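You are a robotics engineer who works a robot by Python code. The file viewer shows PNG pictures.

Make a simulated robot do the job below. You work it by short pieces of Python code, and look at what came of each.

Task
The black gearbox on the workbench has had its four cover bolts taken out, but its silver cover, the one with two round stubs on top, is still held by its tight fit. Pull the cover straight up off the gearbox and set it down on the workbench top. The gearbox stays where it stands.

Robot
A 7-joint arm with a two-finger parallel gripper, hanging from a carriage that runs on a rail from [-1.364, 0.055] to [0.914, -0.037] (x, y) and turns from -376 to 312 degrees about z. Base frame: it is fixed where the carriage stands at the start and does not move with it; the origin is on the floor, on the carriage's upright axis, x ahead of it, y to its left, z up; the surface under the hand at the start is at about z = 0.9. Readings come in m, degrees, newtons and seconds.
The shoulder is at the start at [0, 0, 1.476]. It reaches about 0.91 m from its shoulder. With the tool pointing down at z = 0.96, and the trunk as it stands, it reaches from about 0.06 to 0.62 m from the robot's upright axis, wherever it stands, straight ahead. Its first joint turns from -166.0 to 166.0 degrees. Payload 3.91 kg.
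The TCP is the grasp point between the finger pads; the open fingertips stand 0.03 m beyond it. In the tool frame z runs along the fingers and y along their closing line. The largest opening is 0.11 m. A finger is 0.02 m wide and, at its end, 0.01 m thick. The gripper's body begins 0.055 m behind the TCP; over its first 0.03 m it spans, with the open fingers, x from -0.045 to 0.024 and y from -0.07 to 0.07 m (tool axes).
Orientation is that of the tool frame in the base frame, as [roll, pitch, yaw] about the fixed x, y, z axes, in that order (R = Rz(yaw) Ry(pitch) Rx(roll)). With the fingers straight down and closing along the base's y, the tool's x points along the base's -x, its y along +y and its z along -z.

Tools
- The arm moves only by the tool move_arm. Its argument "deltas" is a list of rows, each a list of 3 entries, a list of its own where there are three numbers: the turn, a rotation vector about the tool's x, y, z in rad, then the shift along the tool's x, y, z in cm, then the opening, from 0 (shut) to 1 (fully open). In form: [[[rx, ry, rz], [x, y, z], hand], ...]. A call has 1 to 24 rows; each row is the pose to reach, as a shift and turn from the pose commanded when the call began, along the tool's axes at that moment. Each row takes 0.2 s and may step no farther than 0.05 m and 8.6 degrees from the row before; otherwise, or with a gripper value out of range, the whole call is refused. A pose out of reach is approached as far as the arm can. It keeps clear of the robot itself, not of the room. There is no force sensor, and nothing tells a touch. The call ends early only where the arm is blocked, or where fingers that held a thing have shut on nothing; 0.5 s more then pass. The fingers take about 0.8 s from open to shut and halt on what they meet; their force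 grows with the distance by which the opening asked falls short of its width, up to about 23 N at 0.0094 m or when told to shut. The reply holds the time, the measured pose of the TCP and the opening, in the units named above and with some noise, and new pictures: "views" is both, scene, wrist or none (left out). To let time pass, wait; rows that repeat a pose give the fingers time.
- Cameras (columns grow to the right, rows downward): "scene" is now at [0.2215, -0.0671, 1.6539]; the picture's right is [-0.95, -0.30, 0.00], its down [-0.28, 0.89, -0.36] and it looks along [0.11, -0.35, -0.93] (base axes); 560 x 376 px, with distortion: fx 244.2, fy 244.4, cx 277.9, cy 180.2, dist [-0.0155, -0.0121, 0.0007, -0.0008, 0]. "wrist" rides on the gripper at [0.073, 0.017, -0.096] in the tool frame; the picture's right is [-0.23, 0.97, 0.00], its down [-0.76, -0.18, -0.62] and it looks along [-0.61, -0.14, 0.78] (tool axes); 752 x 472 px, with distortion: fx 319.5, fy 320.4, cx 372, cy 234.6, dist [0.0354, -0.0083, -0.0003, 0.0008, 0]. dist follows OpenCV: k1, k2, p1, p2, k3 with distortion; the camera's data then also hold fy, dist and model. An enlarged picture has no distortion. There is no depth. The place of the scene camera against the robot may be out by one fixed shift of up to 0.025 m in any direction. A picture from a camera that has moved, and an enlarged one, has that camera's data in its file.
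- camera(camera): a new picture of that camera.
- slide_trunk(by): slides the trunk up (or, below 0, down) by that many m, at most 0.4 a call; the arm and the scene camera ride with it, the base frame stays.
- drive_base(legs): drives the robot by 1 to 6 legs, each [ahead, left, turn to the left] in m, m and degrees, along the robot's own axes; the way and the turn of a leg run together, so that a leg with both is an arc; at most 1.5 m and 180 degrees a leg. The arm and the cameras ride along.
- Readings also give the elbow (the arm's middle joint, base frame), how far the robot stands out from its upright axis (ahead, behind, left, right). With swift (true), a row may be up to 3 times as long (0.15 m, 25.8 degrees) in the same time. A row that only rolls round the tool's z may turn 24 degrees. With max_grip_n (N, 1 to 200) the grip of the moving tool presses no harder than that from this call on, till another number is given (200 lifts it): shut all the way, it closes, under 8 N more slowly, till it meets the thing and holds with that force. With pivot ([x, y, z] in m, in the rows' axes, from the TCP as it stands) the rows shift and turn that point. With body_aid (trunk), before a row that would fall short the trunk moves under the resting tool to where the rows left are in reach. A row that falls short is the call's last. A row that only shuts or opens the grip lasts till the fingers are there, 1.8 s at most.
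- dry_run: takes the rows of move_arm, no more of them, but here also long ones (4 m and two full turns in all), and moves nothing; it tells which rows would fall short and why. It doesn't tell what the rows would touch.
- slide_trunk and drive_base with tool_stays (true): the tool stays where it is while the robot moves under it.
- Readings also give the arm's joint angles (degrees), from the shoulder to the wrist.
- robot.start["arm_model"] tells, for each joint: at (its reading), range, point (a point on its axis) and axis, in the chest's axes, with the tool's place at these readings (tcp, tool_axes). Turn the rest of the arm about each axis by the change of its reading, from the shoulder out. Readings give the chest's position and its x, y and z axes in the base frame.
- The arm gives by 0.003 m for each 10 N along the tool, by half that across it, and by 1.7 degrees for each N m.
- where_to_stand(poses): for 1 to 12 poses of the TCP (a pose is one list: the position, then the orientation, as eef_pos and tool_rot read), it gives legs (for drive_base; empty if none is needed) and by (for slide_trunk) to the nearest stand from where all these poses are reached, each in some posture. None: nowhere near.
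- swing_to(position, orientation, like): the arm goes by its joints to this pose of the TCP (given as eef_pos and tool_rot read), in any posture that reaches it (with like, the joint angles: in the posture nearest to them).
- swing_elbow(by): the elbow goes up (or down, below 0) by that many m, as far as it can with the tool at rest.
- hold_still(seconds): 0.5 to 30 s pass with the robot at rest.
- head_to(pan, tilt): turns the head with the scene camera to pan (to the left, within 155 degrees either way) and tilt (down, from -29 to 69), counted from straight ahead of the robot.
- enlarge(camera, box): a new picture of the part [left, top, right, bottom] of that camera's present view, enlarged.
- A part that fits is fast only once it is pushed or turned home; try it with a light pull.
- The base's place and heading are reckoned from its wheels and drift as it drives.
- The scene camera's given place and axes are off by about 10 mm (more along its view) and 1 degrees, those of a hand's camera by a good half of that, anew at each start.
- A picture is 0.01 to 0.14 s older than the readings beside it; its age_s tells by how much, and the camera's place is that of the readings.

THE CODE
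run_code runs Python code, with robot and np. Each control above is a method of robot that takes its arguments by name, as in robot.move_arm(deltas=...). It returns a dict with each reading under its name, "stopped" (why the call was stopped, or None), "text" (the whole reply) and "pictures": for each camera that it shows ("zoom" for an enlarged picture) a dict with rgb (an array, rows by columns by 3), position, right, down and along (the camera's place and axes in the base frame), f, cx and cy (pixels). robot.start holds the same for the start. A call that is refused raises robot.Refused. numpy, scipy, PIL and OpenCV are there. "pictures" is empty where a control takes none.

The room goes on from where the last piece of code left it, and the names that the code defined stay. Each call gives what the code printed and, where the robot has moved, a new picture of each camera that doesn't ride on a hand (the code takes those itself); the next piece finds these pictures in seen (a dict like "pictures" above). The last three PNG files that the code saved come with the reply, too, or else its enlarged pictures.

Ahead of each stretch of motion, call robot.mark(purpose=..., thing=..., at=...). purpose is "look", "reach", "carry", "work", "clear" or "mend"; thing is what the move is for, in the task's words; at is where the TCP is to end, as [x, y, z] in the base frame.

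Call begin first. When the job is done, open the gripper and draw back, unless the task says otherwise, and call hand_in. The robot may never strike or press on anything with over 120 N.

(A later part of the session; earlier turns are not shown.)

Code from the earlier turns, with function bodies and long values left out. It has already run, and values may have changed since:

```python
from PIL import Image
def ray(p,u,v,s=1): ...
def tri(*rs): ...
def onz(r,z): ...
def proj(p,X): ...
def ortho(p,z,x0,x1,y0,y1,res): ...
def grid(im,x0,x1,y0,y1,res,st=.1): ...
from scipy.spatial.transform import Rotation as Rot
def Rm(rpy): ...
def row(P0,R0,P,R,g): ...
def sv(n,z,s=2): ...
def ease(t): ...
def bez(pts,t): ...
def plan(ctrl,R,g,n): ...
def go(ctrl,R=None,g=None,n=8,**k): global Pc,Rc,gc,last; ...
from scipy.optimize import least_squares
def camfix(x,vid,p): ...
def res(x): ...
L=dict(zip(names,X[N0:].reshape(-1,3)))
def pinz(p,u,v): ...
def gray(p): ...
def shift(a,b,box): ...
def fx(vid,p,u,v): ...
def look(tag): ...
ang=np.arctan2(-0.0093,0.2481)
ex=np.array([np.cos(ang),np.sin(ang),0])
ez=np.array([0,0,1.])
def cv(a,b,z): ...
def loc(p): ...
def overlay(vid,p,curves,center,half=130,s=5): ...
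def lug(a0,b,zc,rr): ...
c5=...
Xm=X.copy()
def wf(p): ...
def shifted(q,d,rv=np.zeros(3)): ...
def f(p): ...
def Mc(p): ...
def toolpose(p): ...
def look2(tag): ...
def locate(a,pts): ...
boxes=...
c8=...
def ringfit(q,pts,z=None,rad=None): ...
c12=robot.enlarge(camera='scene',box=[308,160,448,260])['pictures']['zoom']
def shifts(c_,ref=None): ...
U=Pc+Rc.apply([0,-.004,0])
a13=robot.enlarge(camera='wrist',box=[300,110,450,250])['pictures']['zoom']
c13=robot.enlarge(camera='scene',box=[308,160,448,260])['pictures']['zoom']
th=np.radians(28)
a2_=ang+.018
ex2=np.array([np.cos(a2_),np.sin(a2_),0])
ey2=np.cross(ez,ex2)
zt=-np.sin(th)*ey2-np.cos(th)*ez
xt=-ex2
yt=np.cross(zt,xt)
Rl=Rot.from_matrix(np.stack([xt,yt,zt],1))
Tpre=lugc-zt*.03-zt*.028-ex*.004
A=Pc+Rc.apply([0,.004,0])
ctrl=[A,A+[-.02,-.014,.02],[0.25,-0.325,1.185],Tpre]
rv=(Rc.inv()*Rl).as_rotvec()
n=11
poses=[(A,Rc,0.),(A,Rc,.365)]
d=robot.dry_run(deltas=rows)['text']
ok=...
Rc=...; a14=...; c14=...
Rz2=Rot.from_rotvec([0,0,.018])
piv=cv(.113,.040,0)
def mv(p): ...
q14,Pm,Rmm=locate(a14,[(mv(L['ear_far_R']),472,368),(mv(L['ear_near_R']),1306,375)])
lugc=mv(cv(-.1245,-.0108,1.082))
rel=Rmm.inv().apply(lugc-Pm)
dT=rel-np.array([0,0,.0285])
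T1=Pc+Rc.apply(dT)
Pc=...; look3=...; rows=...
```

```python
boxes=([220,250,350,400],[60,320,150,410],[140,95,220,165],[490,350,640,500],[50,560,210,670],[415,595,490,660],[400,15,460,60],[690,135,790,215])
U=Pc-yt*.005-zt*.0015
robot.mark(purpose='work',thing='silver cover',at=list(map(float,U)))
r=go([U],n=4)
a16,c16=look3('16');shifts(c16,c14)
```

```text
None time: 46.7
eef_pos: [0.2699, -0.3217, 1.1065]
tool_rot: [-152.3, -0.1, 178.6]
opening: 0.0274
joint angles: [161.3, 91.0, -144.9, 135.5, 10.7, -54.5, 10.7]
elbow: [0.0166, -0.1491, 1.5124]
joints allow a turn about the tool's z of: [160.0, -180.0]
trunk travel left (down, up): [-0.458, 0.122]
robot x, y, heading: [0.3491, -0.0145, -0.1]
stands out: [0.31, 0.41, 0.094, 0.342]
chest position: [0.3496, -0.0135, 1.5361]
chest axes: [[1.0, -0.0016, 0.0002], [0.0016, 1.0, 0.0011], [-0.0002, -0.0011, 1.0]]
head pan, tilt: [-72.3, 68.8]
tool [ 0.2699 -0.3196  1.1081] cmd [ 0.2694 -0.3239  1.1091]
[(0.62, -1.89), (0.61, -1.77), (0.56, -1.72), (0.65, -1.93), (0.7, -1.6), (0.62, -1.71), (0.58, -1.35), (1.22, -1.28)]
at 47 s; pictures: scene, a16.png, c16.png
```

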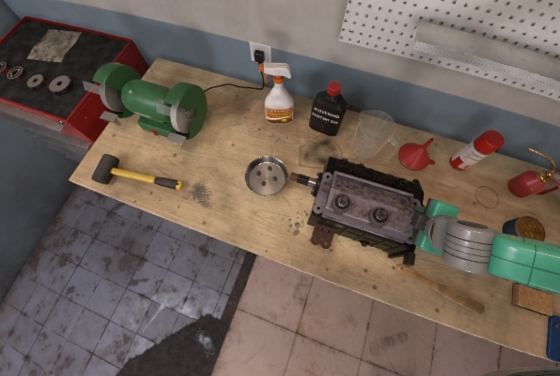

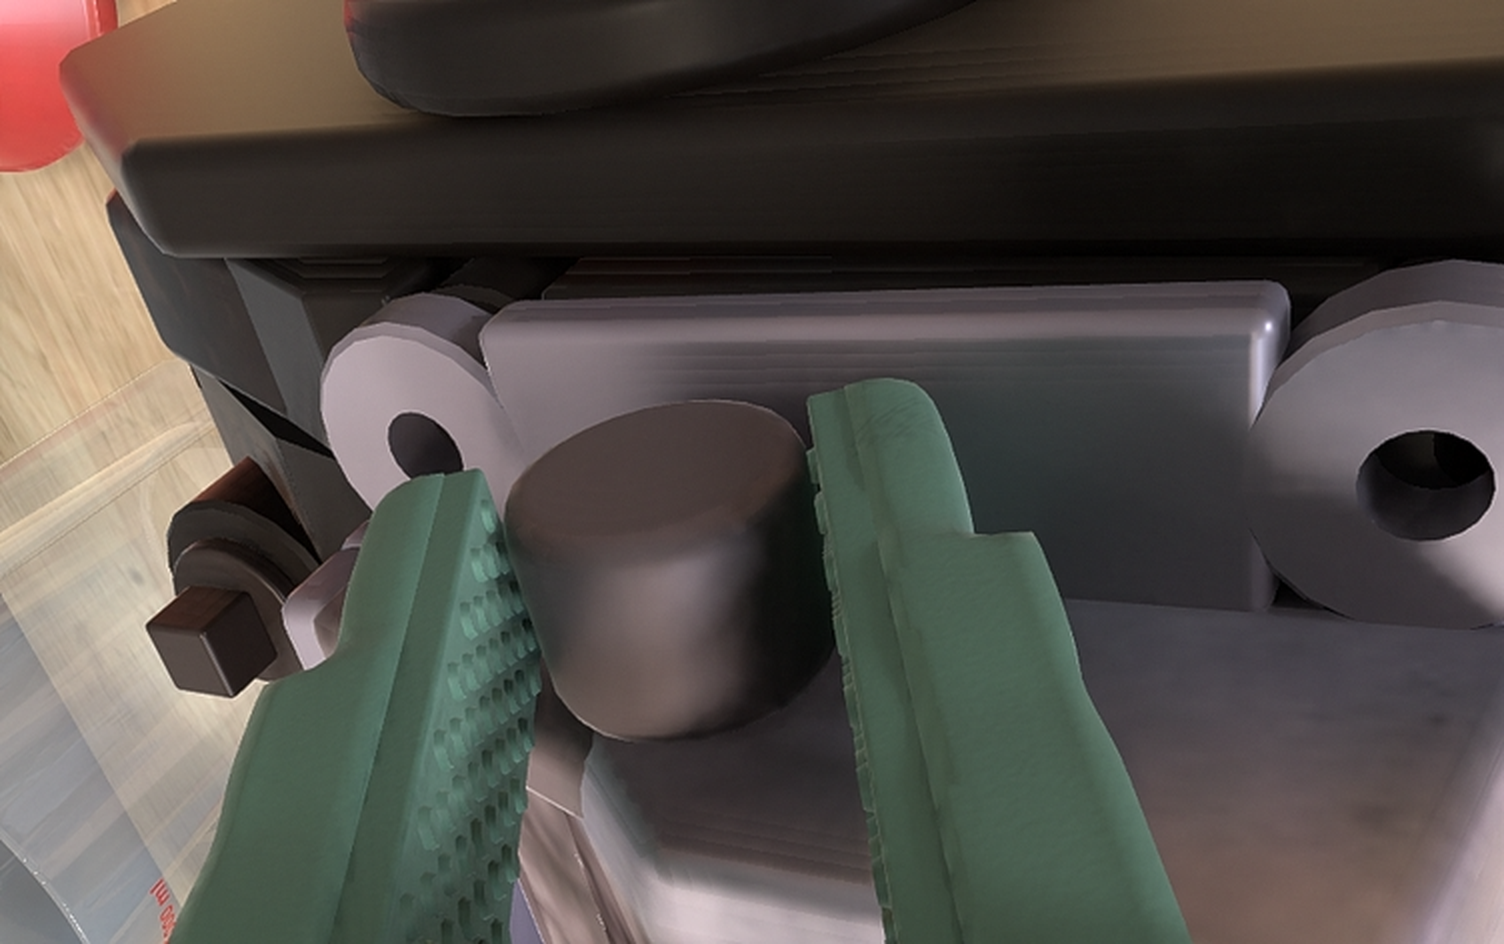

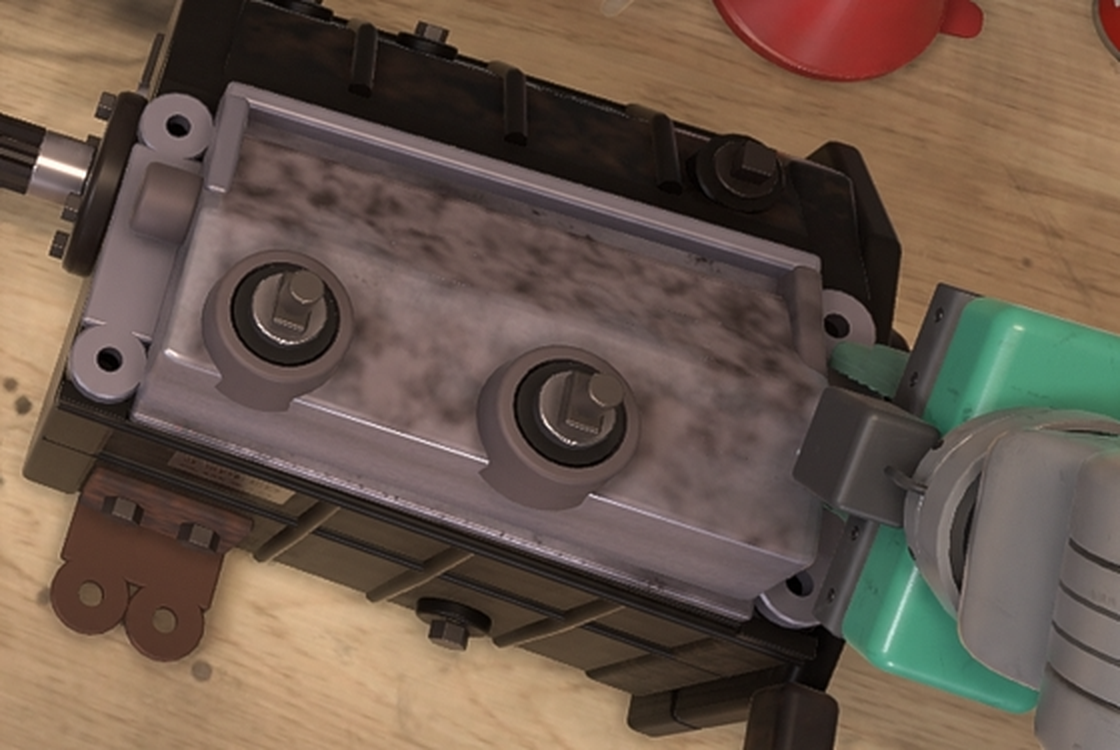

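```python
U=Pc-yt*.0032-zt*.0027
robot.mark(purpose='work',thing='silver cover',at=list(map(float,U)))
r=go([U],n=4)
a17,c17=look3('17');shifts(c17,c14)
```

```text
None time: 47.7
eef_pos: [0.2699, -0.322, 1.1066]
tool_rot: [-152.8, -0.2, 178.5]
opening: 0.0275
joint angles: [160.8, 91.4, -144.6, 135.4, 11.9, -54.3, 10.6]
elbow: [0.0185, -0.1518, 1.514]
joints allow a turn about the tool's z of: [160.0, -190.0]
trunk travel left (down, up): [-0.458, 0.122]
robot x, y, heading: [0.3491, -0.0146, -0.1]
stands out: [0.31, 0.409, 0.094, 0.342]
chest position: [0.3497, -0.0131, 1.5361]
chest axes: [[1.0, -0.0016, 0.0003], [0.0016, 1.0, 0.0018], [-0.0003, -0.0018, 1.0]]
head pan, tilt: [-72.3, 68.8]
tool [ 0.2695 -0.3192  1.107 ] cmd [ 0.2693 -0.3254  1.113 ]
[(1.41, -2.84), (1.4, -2.67), (1.36, -2.65), (1.38, -2.89), (1.32, -2.51), (1.36, -2.68), (1.26, -2.25), (1.34, -2.72)]
at 48 s; pictures: scene, a17.png, c17.png
```

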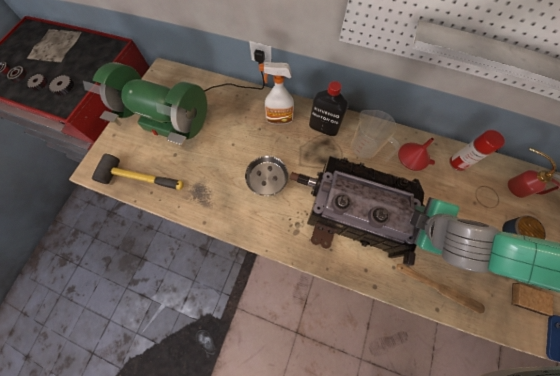

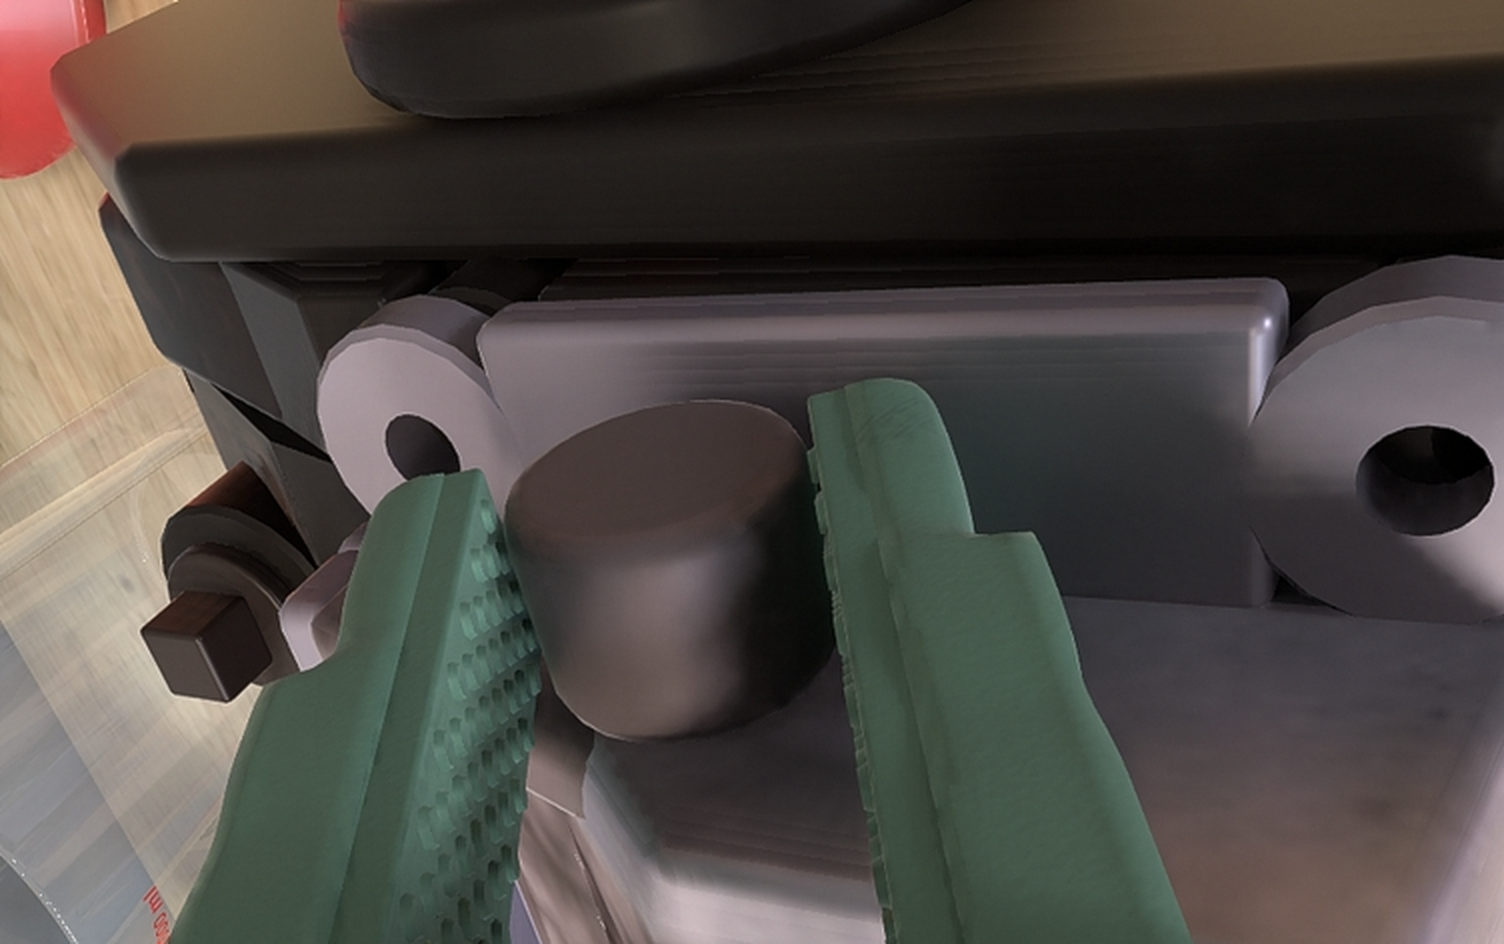

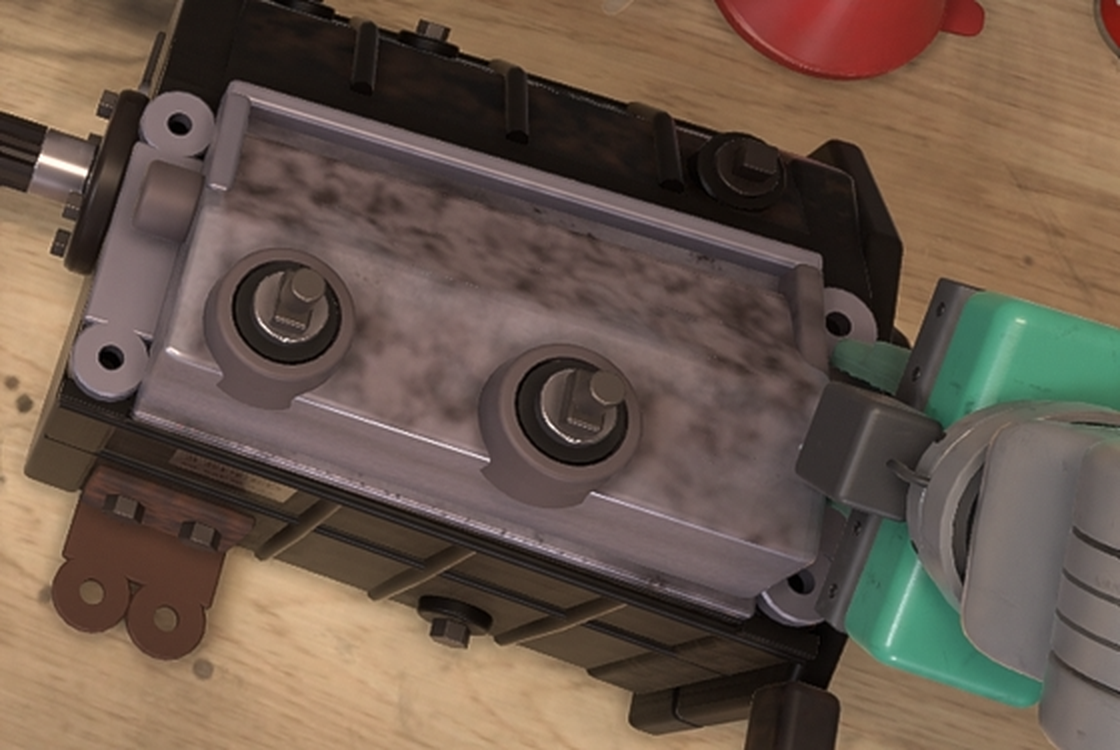

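```python
U=Pc-yt*.0015-zt*.0022
robot.mark(purpose='work',thing='silver cover',at=list(map(float,U)))
r=go([U],n=4)
a18,c18=look3('18');shifts(c18,c14)
```

```text
None time: 48.6
eef_pos: [0.2693, -0.3226, 1.112]
tool_rot: [-152.7, -0.4, 179.0]
opening: 0.0275
joint angles: [160.6, 92.1, -144.3, 135.9, 12.2, -54.3, 10.4]
elbow: [0.0193, -0.1539, 1.5195]
joints allow a turn about the tool's z of: [160.0, -190.0]
trunk travel left (down, up): [-0.458, 0.122]
robot x, y, heading: [0.3491, -0.0146, -0.1]
stands out: [0.31, 0.409, 0.094, 0.344]
chest position: [0.3496, -0.0135, 1.5363]
chest axes: [[1.0, -0.0016, 0.0002], [0.0016, 1.0, 0.0012], [-0.0002, -0.0012, 1.0]]
head pan, tilt: [-72.3, 68.8]
tool [ 0.2704 -0.321   1.1117] cmd [ 0.2693 -0.3257  1.1157]
[(0.56, -4.21), (1.59, -1.84), (0.48, -1.89), (2.08, -6.0), (0.95, -1.6), (0.72, -1.64), (0.81, -1.33), (1.61, -1.37)]
at 49 s; pictures: scene, a18.png, c18.png
```

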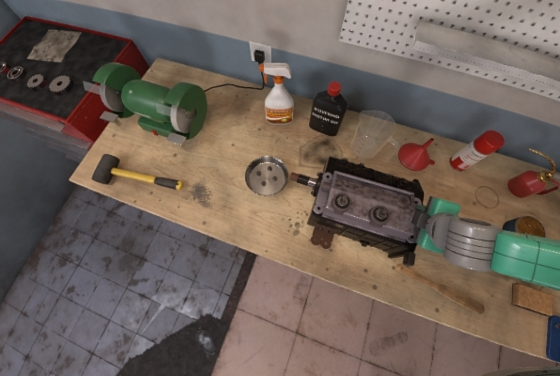

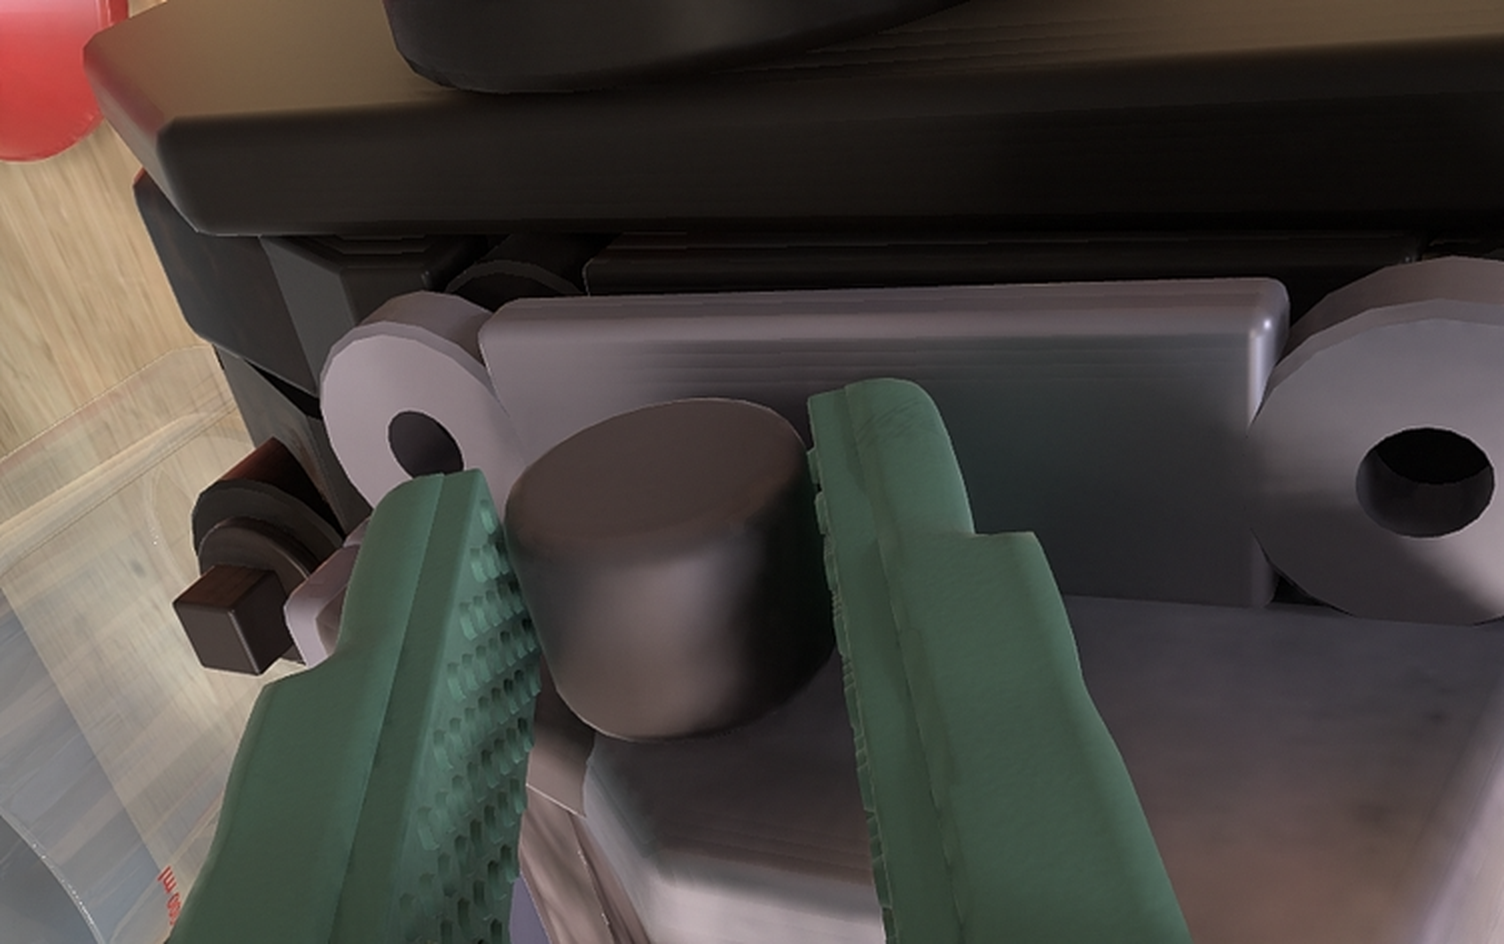

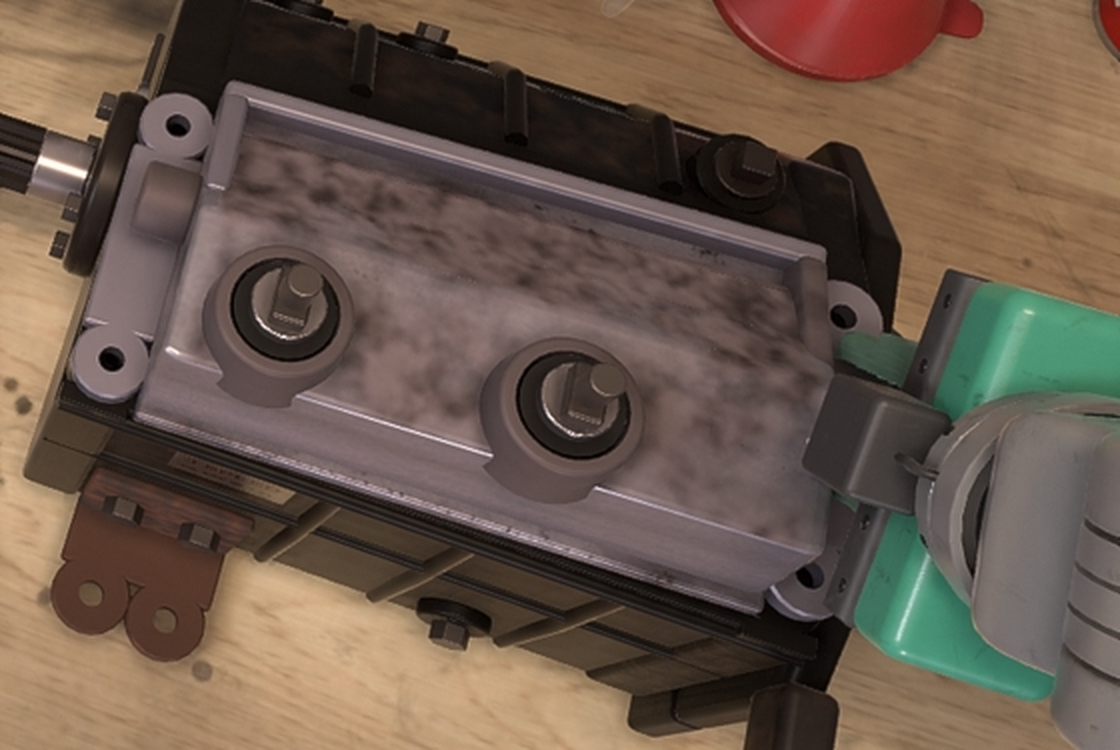

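```python
U=Pc+[0,0,.0035]
robot.mark(purpose='work',thing='silver cover',at=list(map(float,U)))
r=go([U],n=3)
a19,c19=look3('19');shifts(c19,c14)
```

```text
None time: 49.4
eef_pos: [0.2695, -0.3238, 1.1162]
tool_rot: [-152.5, -0.3, 179.2]
opening: 0.028
joint angles: [160.7, 92.8, -144.0, 136.3, 12.6, -53.9, 10.3]
elbow: [0.0197, -0.1525, 1.5216]
joints allow a turn about the tool's z of: [160.0, -190.0]
trunk travel left (down, up): [-0.458, 0.122]
robot x, y, heading: [0.3492, -0.0146, -0.1]
stands out: [0.31, 0.409, 0.094, 0.345]
chest position: [0.3498, -0.0137, 1.5363]
chest axes: [[1.0, -0.0015, 0.0004], [0.0015, 1.0, 0.001], [-0.0004, -0.001, 1.0]]
head pan, tilt: [-72.3, 68.8]
tool [ 0.2706 -0.3224  1.1156] cmd [ 0.2693 -0.3257  1.1192]
[(0.33, -4.85), (2.36, -1.56), (0.91, -1.71), (2.77, -7.56), (1.3, -1.26), (1.25, -1.34), (1.18, -1.1), (0.61, -2.69)]
at 49 s; pictures: scene, a19.png, c19.png
```

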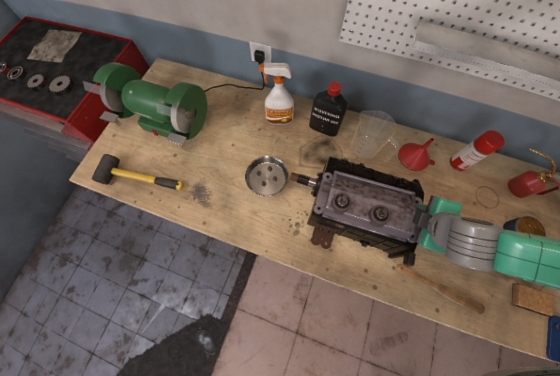

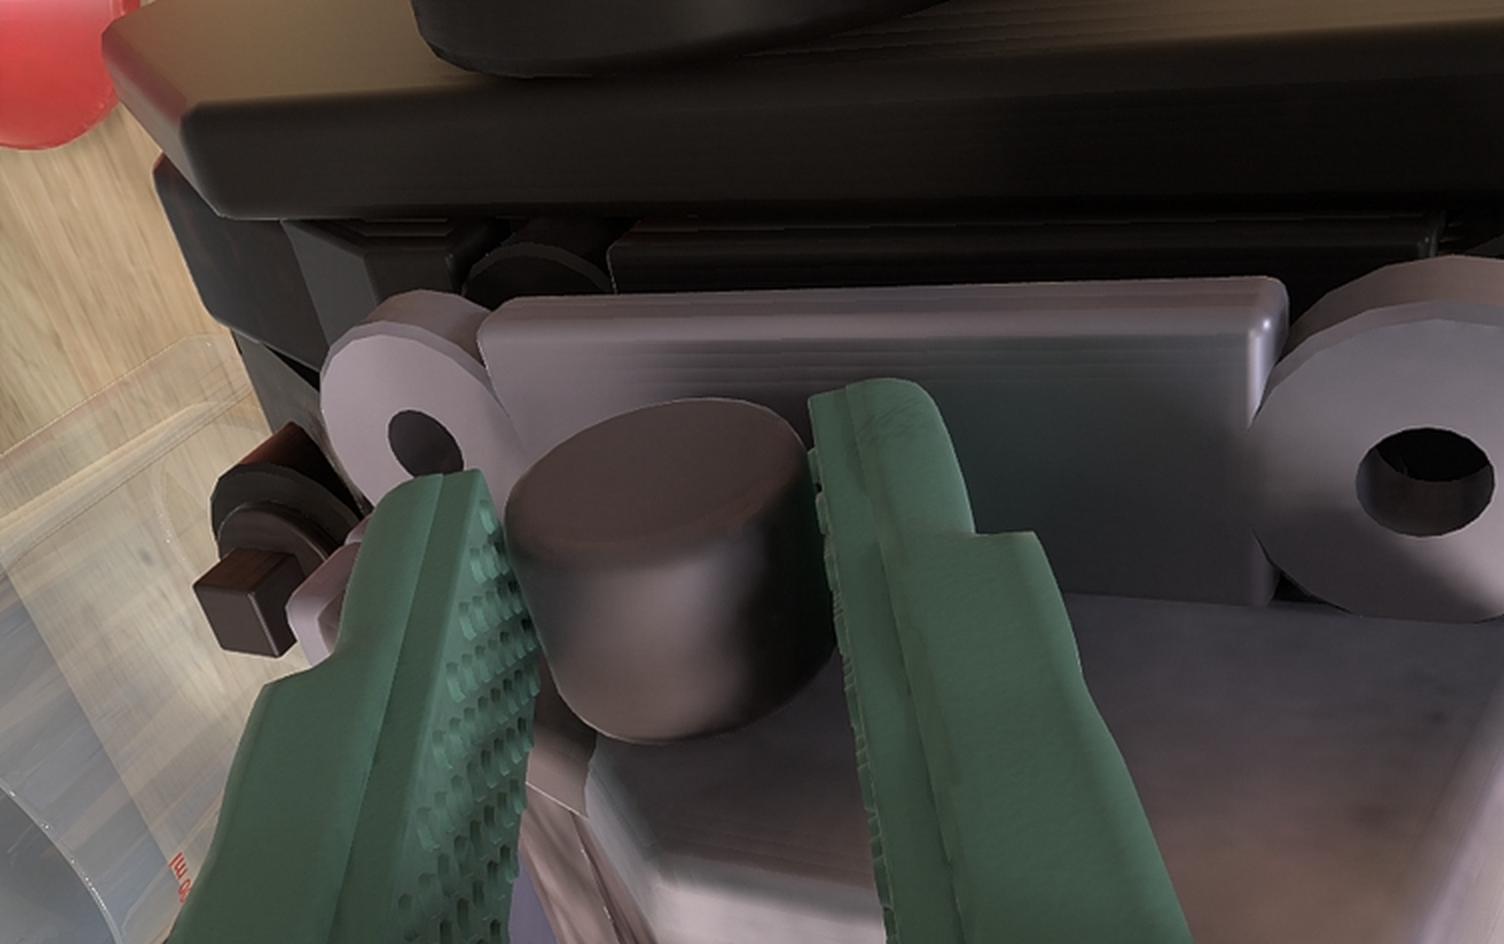

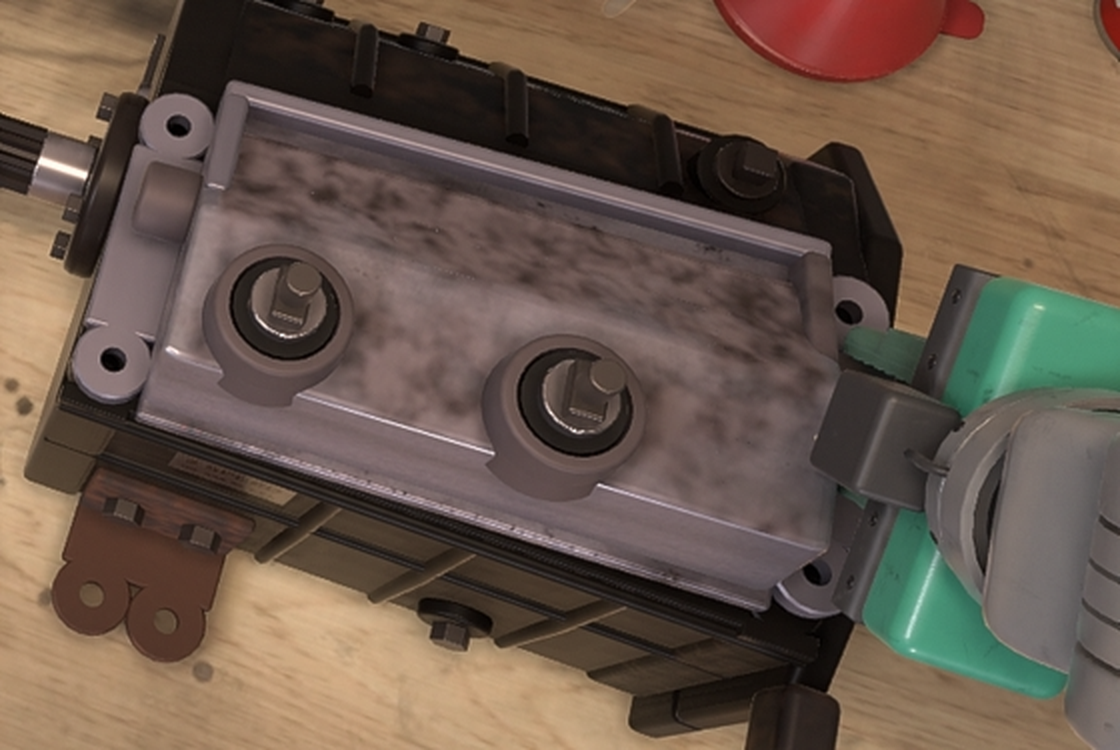

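```python
def lugmove(dz,dy,dpitch,n,dx=0.):
    tipc=Pc+Rc.apply([0,0,.028])
    Rn=Rot.from_rotvec(ey2*dpitch)*Rc
    tipn=tipc+ez*dz+ey2*dy+ex2*dx
    U=tipn-Rn.apply([0,0,.028])
    robot.mark(purpose='work',thing='silver cover',at=list(map(float,U)))
    return go([U],Rn,n=n)
r=lugmove(.008,.0012,.0177/.263,6,dx=.0012)
a20,c20=look3('20');print(Rc.as_euler('xyz',degrees=True))
boxes=([60,320,150,410],[140,95,220,165],[50,560,210,670],[415,595,490,660],[400,15,460,60]);shifts(c20,c14)
```

```text
None time: 50.8
eef_pos: [0.2718, -0.3238, 1.124]
tool_rot: [-152.4, -3.9, 178.9]
opening: 0.0276
joint angles: [158.3, 93.1, -143.2, 137.8, 14.1, -59.7, 10.3]
elbow: [0.0264, -0.1671, 1.5259]
joints allow a turn about the tool's z of: [170.0, -190.0]
trunk travel left (down, up): [-0.458, 0.122]
robot x, y, heading: [0.3491, -0.0146, -0.1]
stands out: [0.31, 0.403, 0.094, 0.346]
chest position: [0.3495, -0.014, 1.5362]
chest axes: [[1.0, -0.0017, 0.0001], [0.0017, 1.0, 0.0005], [-0.0001, -0.0005, 1.0]]
head pan, tilt: [-72.3, 68.8]
tool [ 0.272  -0.3248  1.1252] cmd [ 0.2722 -0.3246  1.1271]
[-152.       -3.856   178.8846]
[(2.37, -0.96), (0.56, -1.66), (0.44, -0.58), (0.24, -0.75), (0.22, -0.4)]
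at 51 s; pictures: scene, a20.png, c20.png
```

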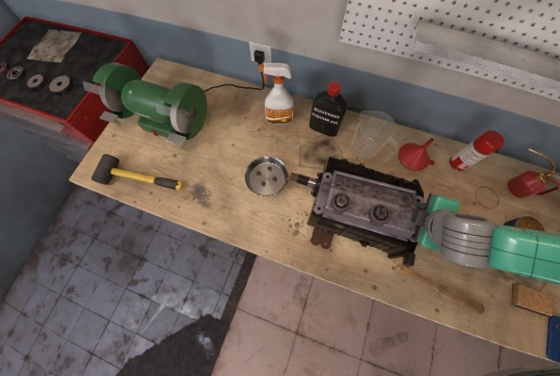

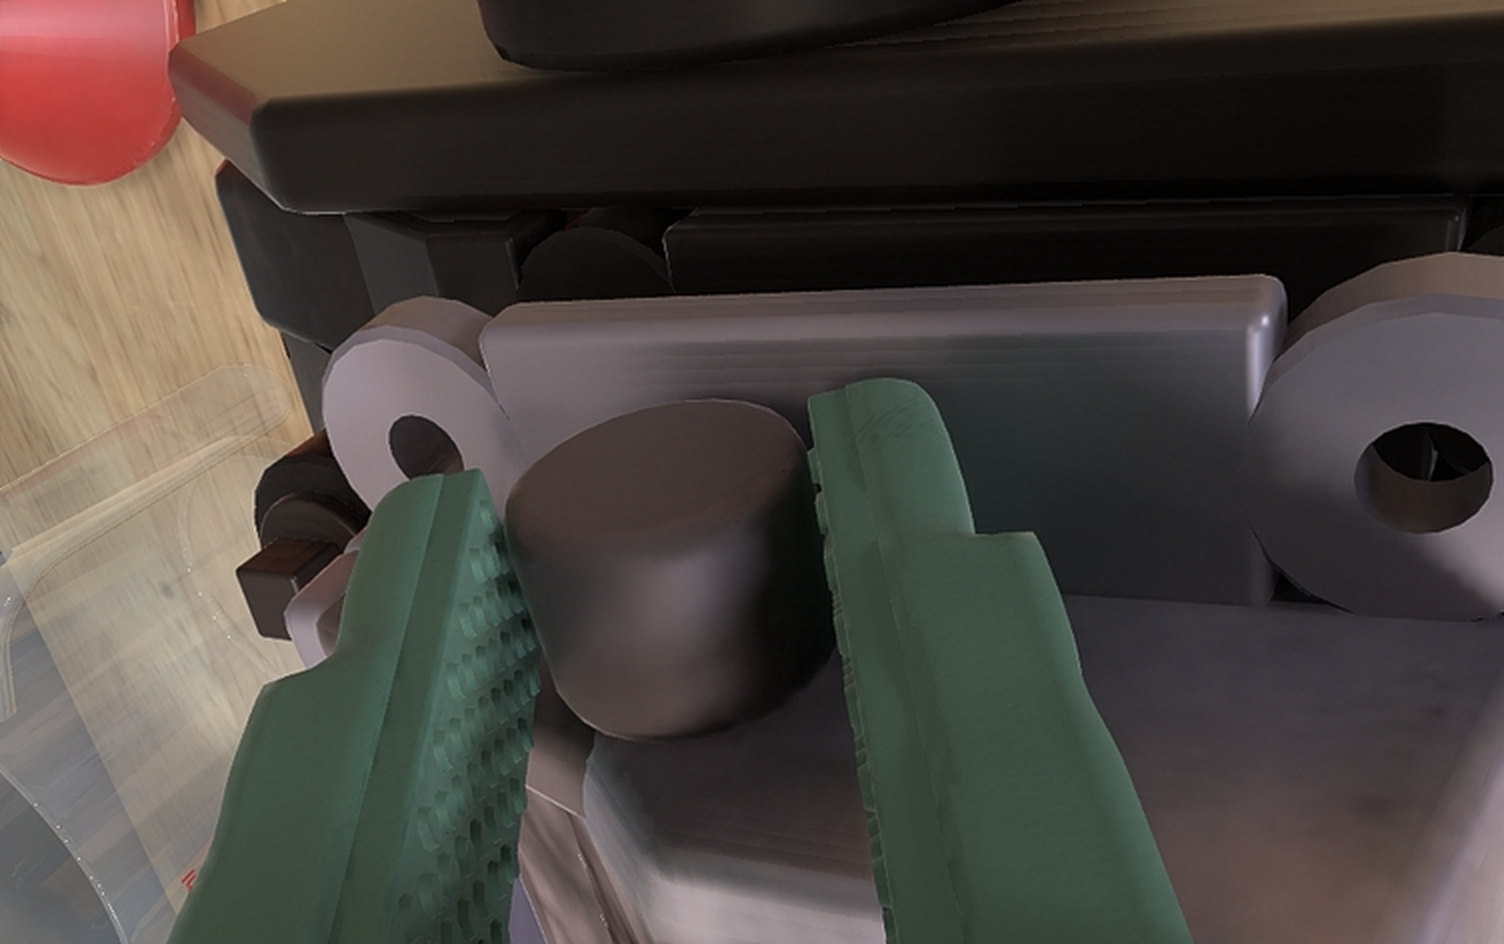

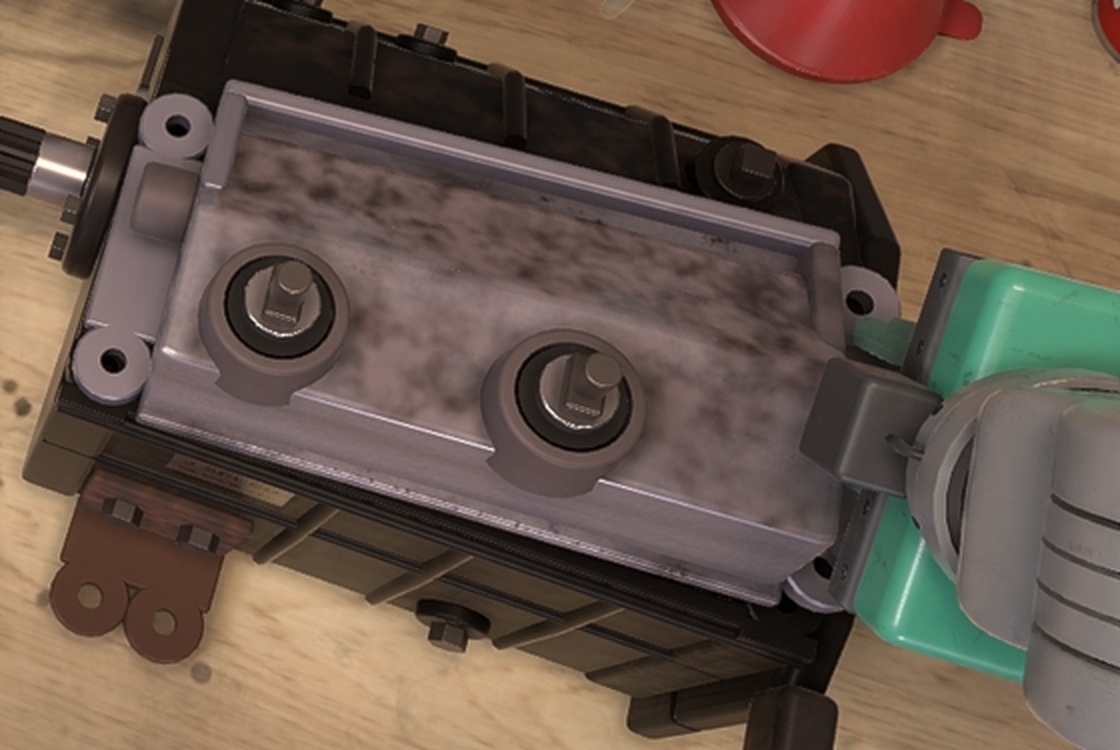

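```python
g1=robot.enlarge(camera='scene',box=[365,215,425,260])['pictures']['zoom']
def svb(n,z,gam=.5): Image.fromarray((255*(z['rgb']/255.)**gam).astype('u1')).resize((z['rgb'].shape[1]*2,z['rgb'].shape[0]*2),Image.LANCZOS).save(n+'.png')
svb('g1',g1);svb('a20b',a20)
def pose(p,pts,vid='s1'):
    q=camfix(Xm,vid,p);c0=cv(0,0,1.06)
    def f(x): return np.concatenate([(proj(q,c0+x[:3]+Rot.from_rotvec(x[3:]).apply(L[n]-c0))+.5)*2-.5-[u,v] for n,u,v in pts])
    s_=least_squares(f,np.zeros(6));print('move',s_.x[:3],'rot deg',np.degrees(s_.x[3:]),np.abs(s_.fun).max());return s_.x
pose(c5,[('ear_far_L',182,130),('ear_near_L',108,361),('ear_far_R',838,341),('ear_near_R',796,599),('pin_M',604,400),('pin_L',304,292)])
pose(c14,[('ear_far_L',177,129),('ear_near_L',108,362),('ear_far_R',835,328),('ear_near_R',798,587),('pin_M',603,393),('pin_L',305,290)])
pose(c20,[('ear_far_L',178,126),('ear_near_L',113,360),('ear_far_R',860,302),('ear_near_R',826,566),('pin_M',603,371),('pin_L',292,277)]);
```

```text
move [-0.0006 -0.001  -0.0014] rot deg [-0.072   0.1508 -0.1259] 1.122792739340639
move [-0.     -0.0033 -0.0014] rot deg [-0.163   0.1928  0.9442] 0.43848728140244475
move [-0.0009 -0.0056  0.0076] rot deg [-0.1602  3.9789  1.8032] 1.5211602356177991
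at 51 s; pictures: g1.png, a20b.png
```

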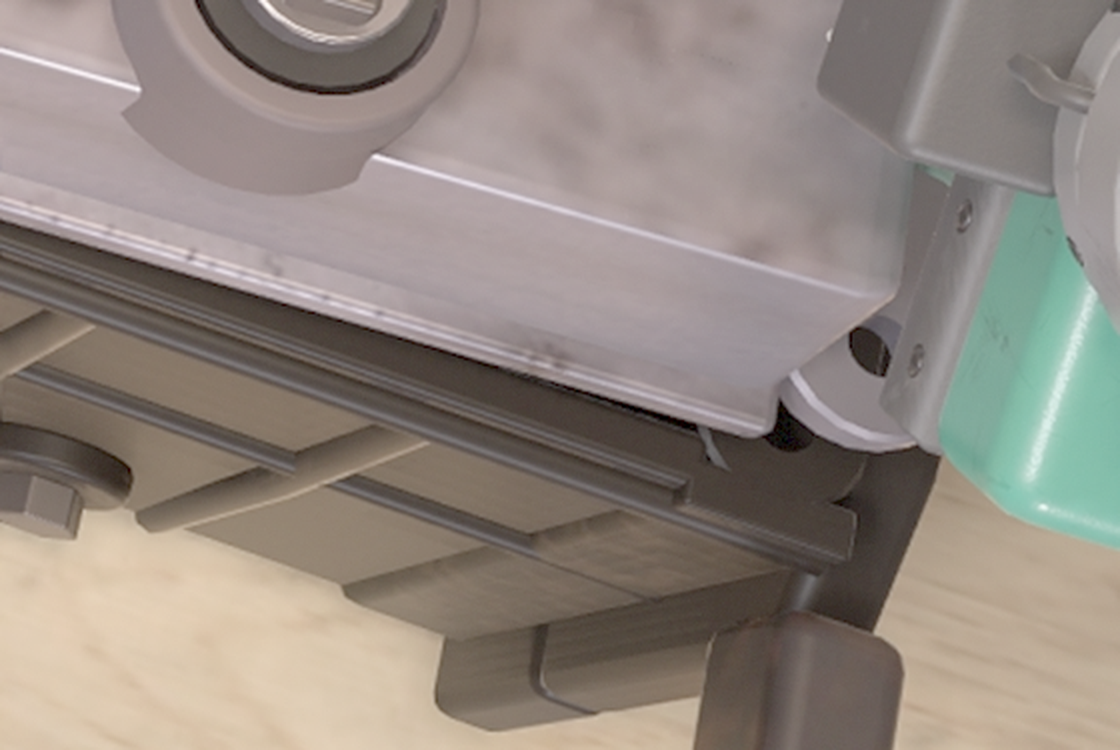

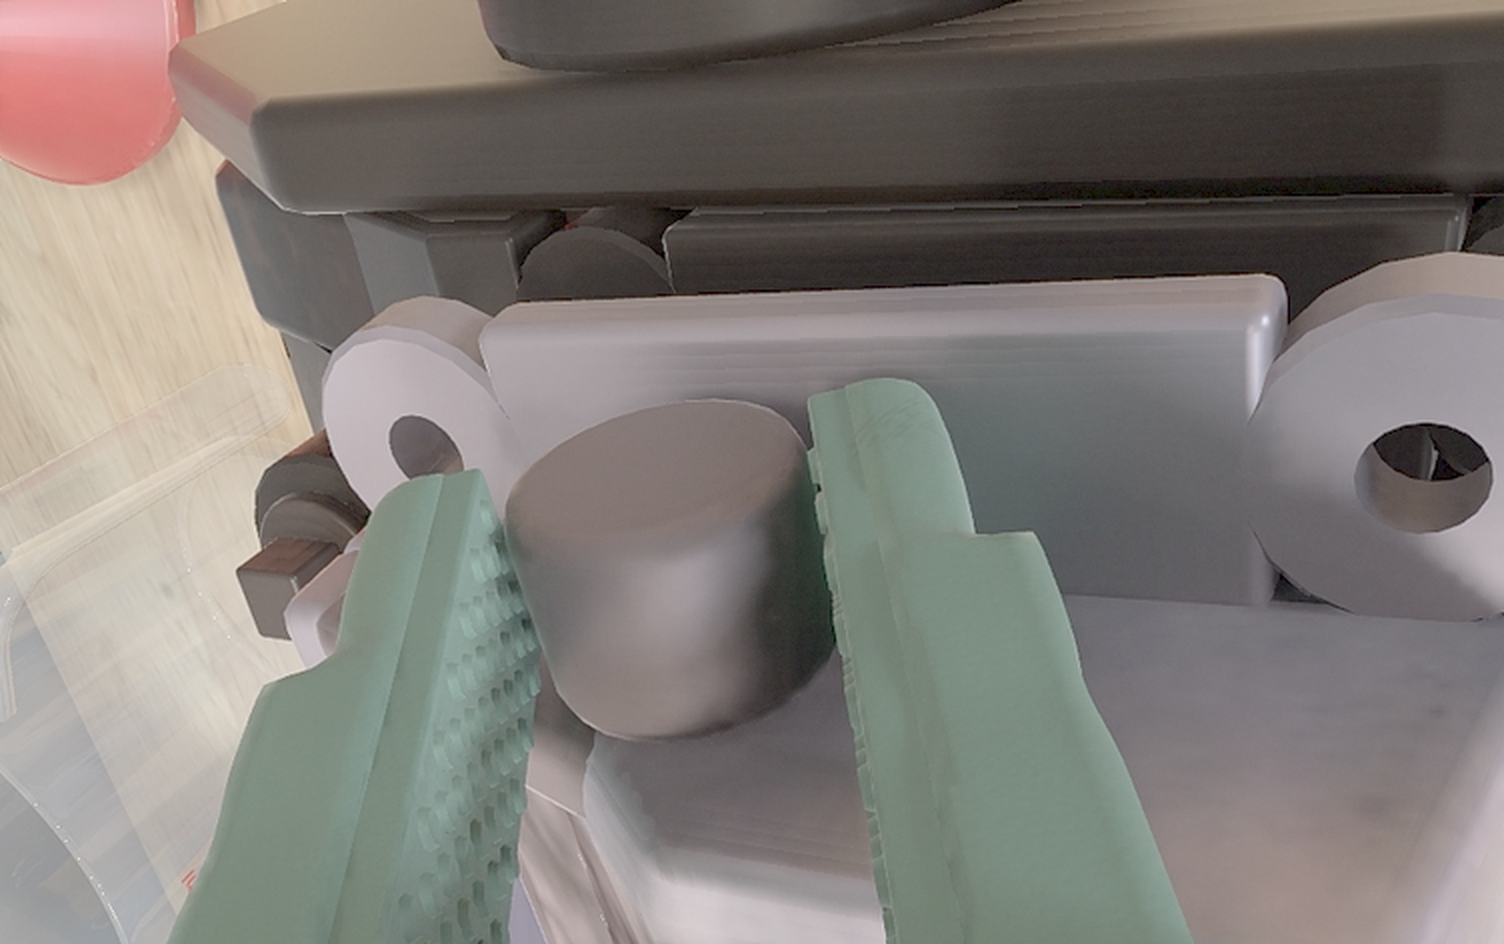

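```python
r=lugmove(0,0,0,4,dx=-.004)
a21,c21=look3('21');shifts(c21,c14);print(shift(a20,a21,[1300,380,1500,560]),shift(a20,a21,[520,380,800,600]))
```

```text
None time: 51.7
eef_pos: [0.2717, -0.3249, 1.1235]
tool_rot: [-152.1, -3.5, 179.2]
opening: 0.0276
joint angles: [159.0, 93.4, -143.4, 137.9, 13.5, -58.7, 10.3]
elbow: [0.0266, -0.1617, 1.5251]
joints allow a turn about the tool's z of: [160.0, -190.0]
trunk travel left (down, up): [-0.458, 0.122]
robot x, y, heading: [0.3492, -0.0146, -0.1]
stands out: [0.31, 0.405, 0.094, 0.345]
chest position: [0.3508, -0.0147, 1.5364]
chest axes: [[1.0, -0.0014, 0.001], [0.0014, 1.0, 0.0004], [-0.001, -0.0004, 1.0]]
head pan, tilt: [-72.3, 68.8]
tool [ 0.2719 -0.3226  1.1255] cmd [ 0.2682 -0.3245  1.1271]
[(3.84, -0.33), (2.33, -0.98), (1.83, -0.07), (1.78, -0.15), (1.7, -0.04)]
[-0.2738  1.8275] [ 0.5161 -0.1999]
at 52 s; pictures: scene, a21.png, c21.png
```

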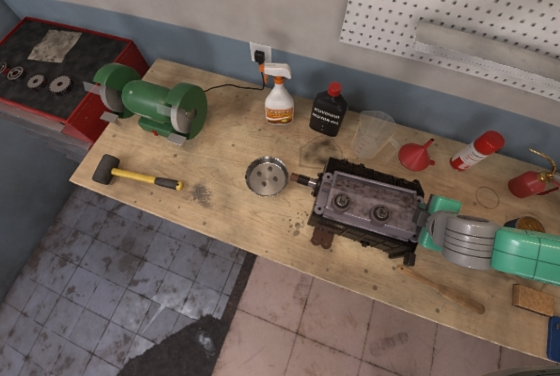

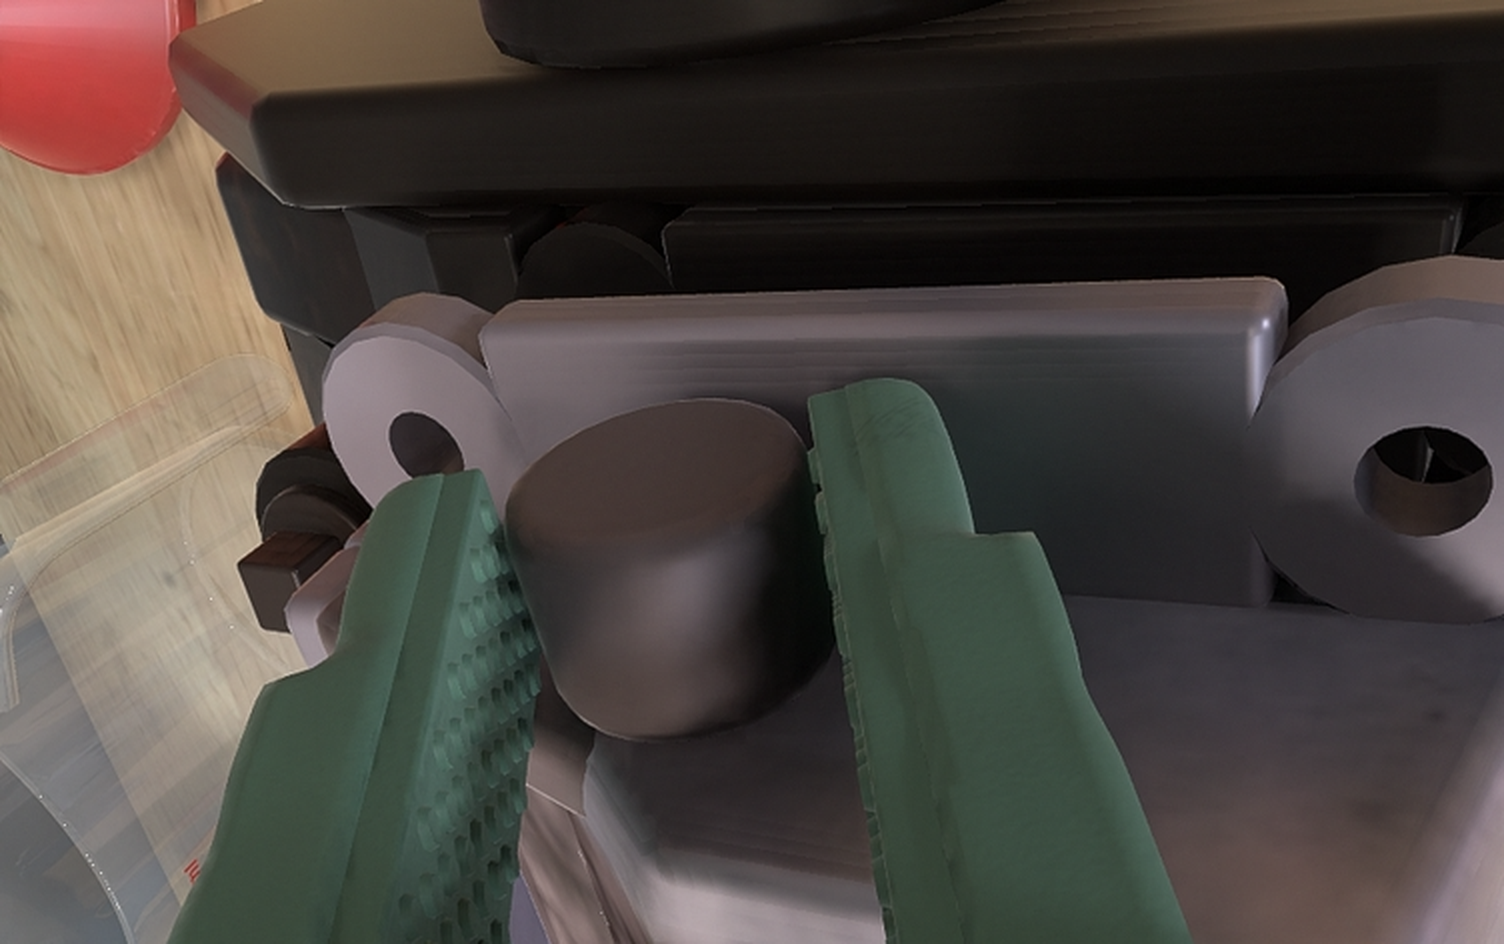

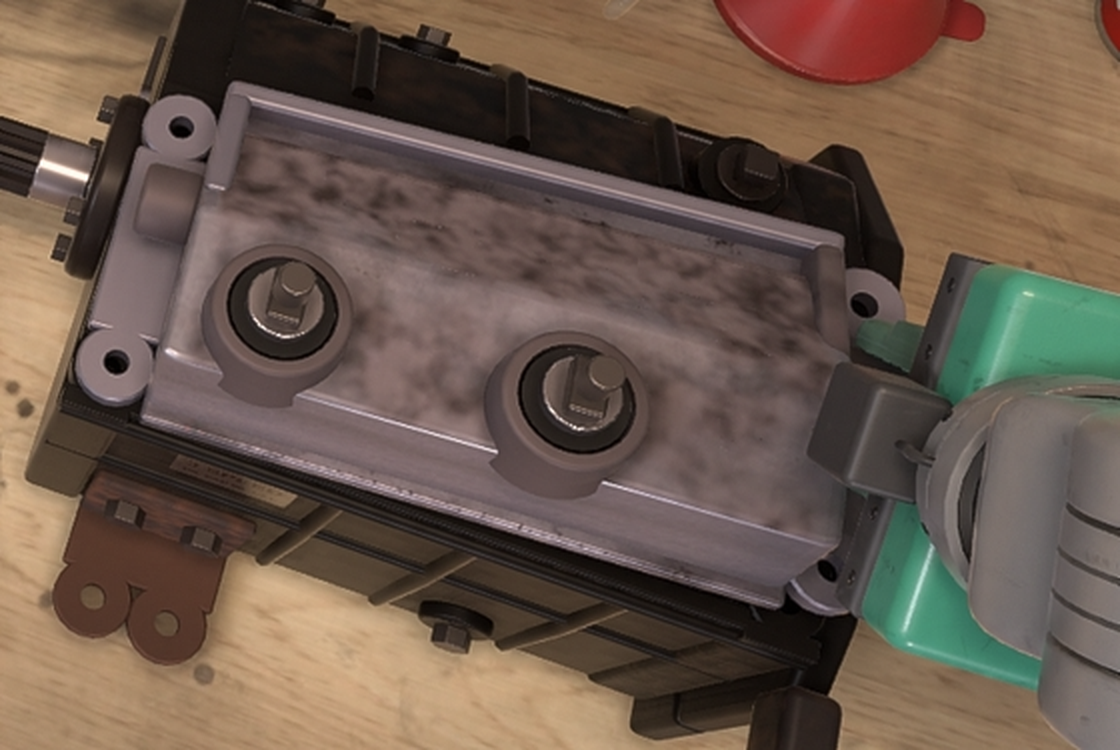

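```python
r=lugmove(.0025,0,0,3,dx=.004)
a22,c22=look3('22');shifts(c22,c14)
print(shift(a20,a22,[1300,380,1500,560]),shift(a20,a22,[520,380,800,600]),shift(a20,a22,[170,40,700,260]))
```

```text
None time: 52.7
eef_pos: [0.2717, -0.3242, 1.1277]
tool_rot: [-152.1, -4.2, 179.2]
opening: 0.0275
joint angles: [158.4, 93.7, -143.1, 138.4, 14.2, -59.7, 10.2]
elbow: [0.0255, -0.1645, 1.5285]
joints allow a turn about the tool's z of: [170.0, -190.0]
trunk travel left (down, up): [-0.458, 0.122]
robot x, y, heading: [0.3491, -0.0145, -0.1]
stands out: [0.31, 0.404, 0.094, 0.346]
chest position: [0.3499, -0.0143, 1.5351]
chest axes: [[1.0, -0.0017, 0.0001], [0.0017, 1.0, 0.0004], [-0.0001, -0.0004, 1.0]]
head pan, tilt: [-72.3, 68.8]
tool [ 0.2724 -0.3228  1.1294] cmd [ 0.2722 -0.3246  1.1296]
[(2.38, -1.27), (0.41, -2.03), (0.38, -0.58), (0.23, -0.69), (0.21, -0.35)]
[-7.0431  0.8861] [ 1.3186 -0.2147] [ 7.9548 -2.6089]
at 53 s; pictures: scene, a22.png, c22.png
```

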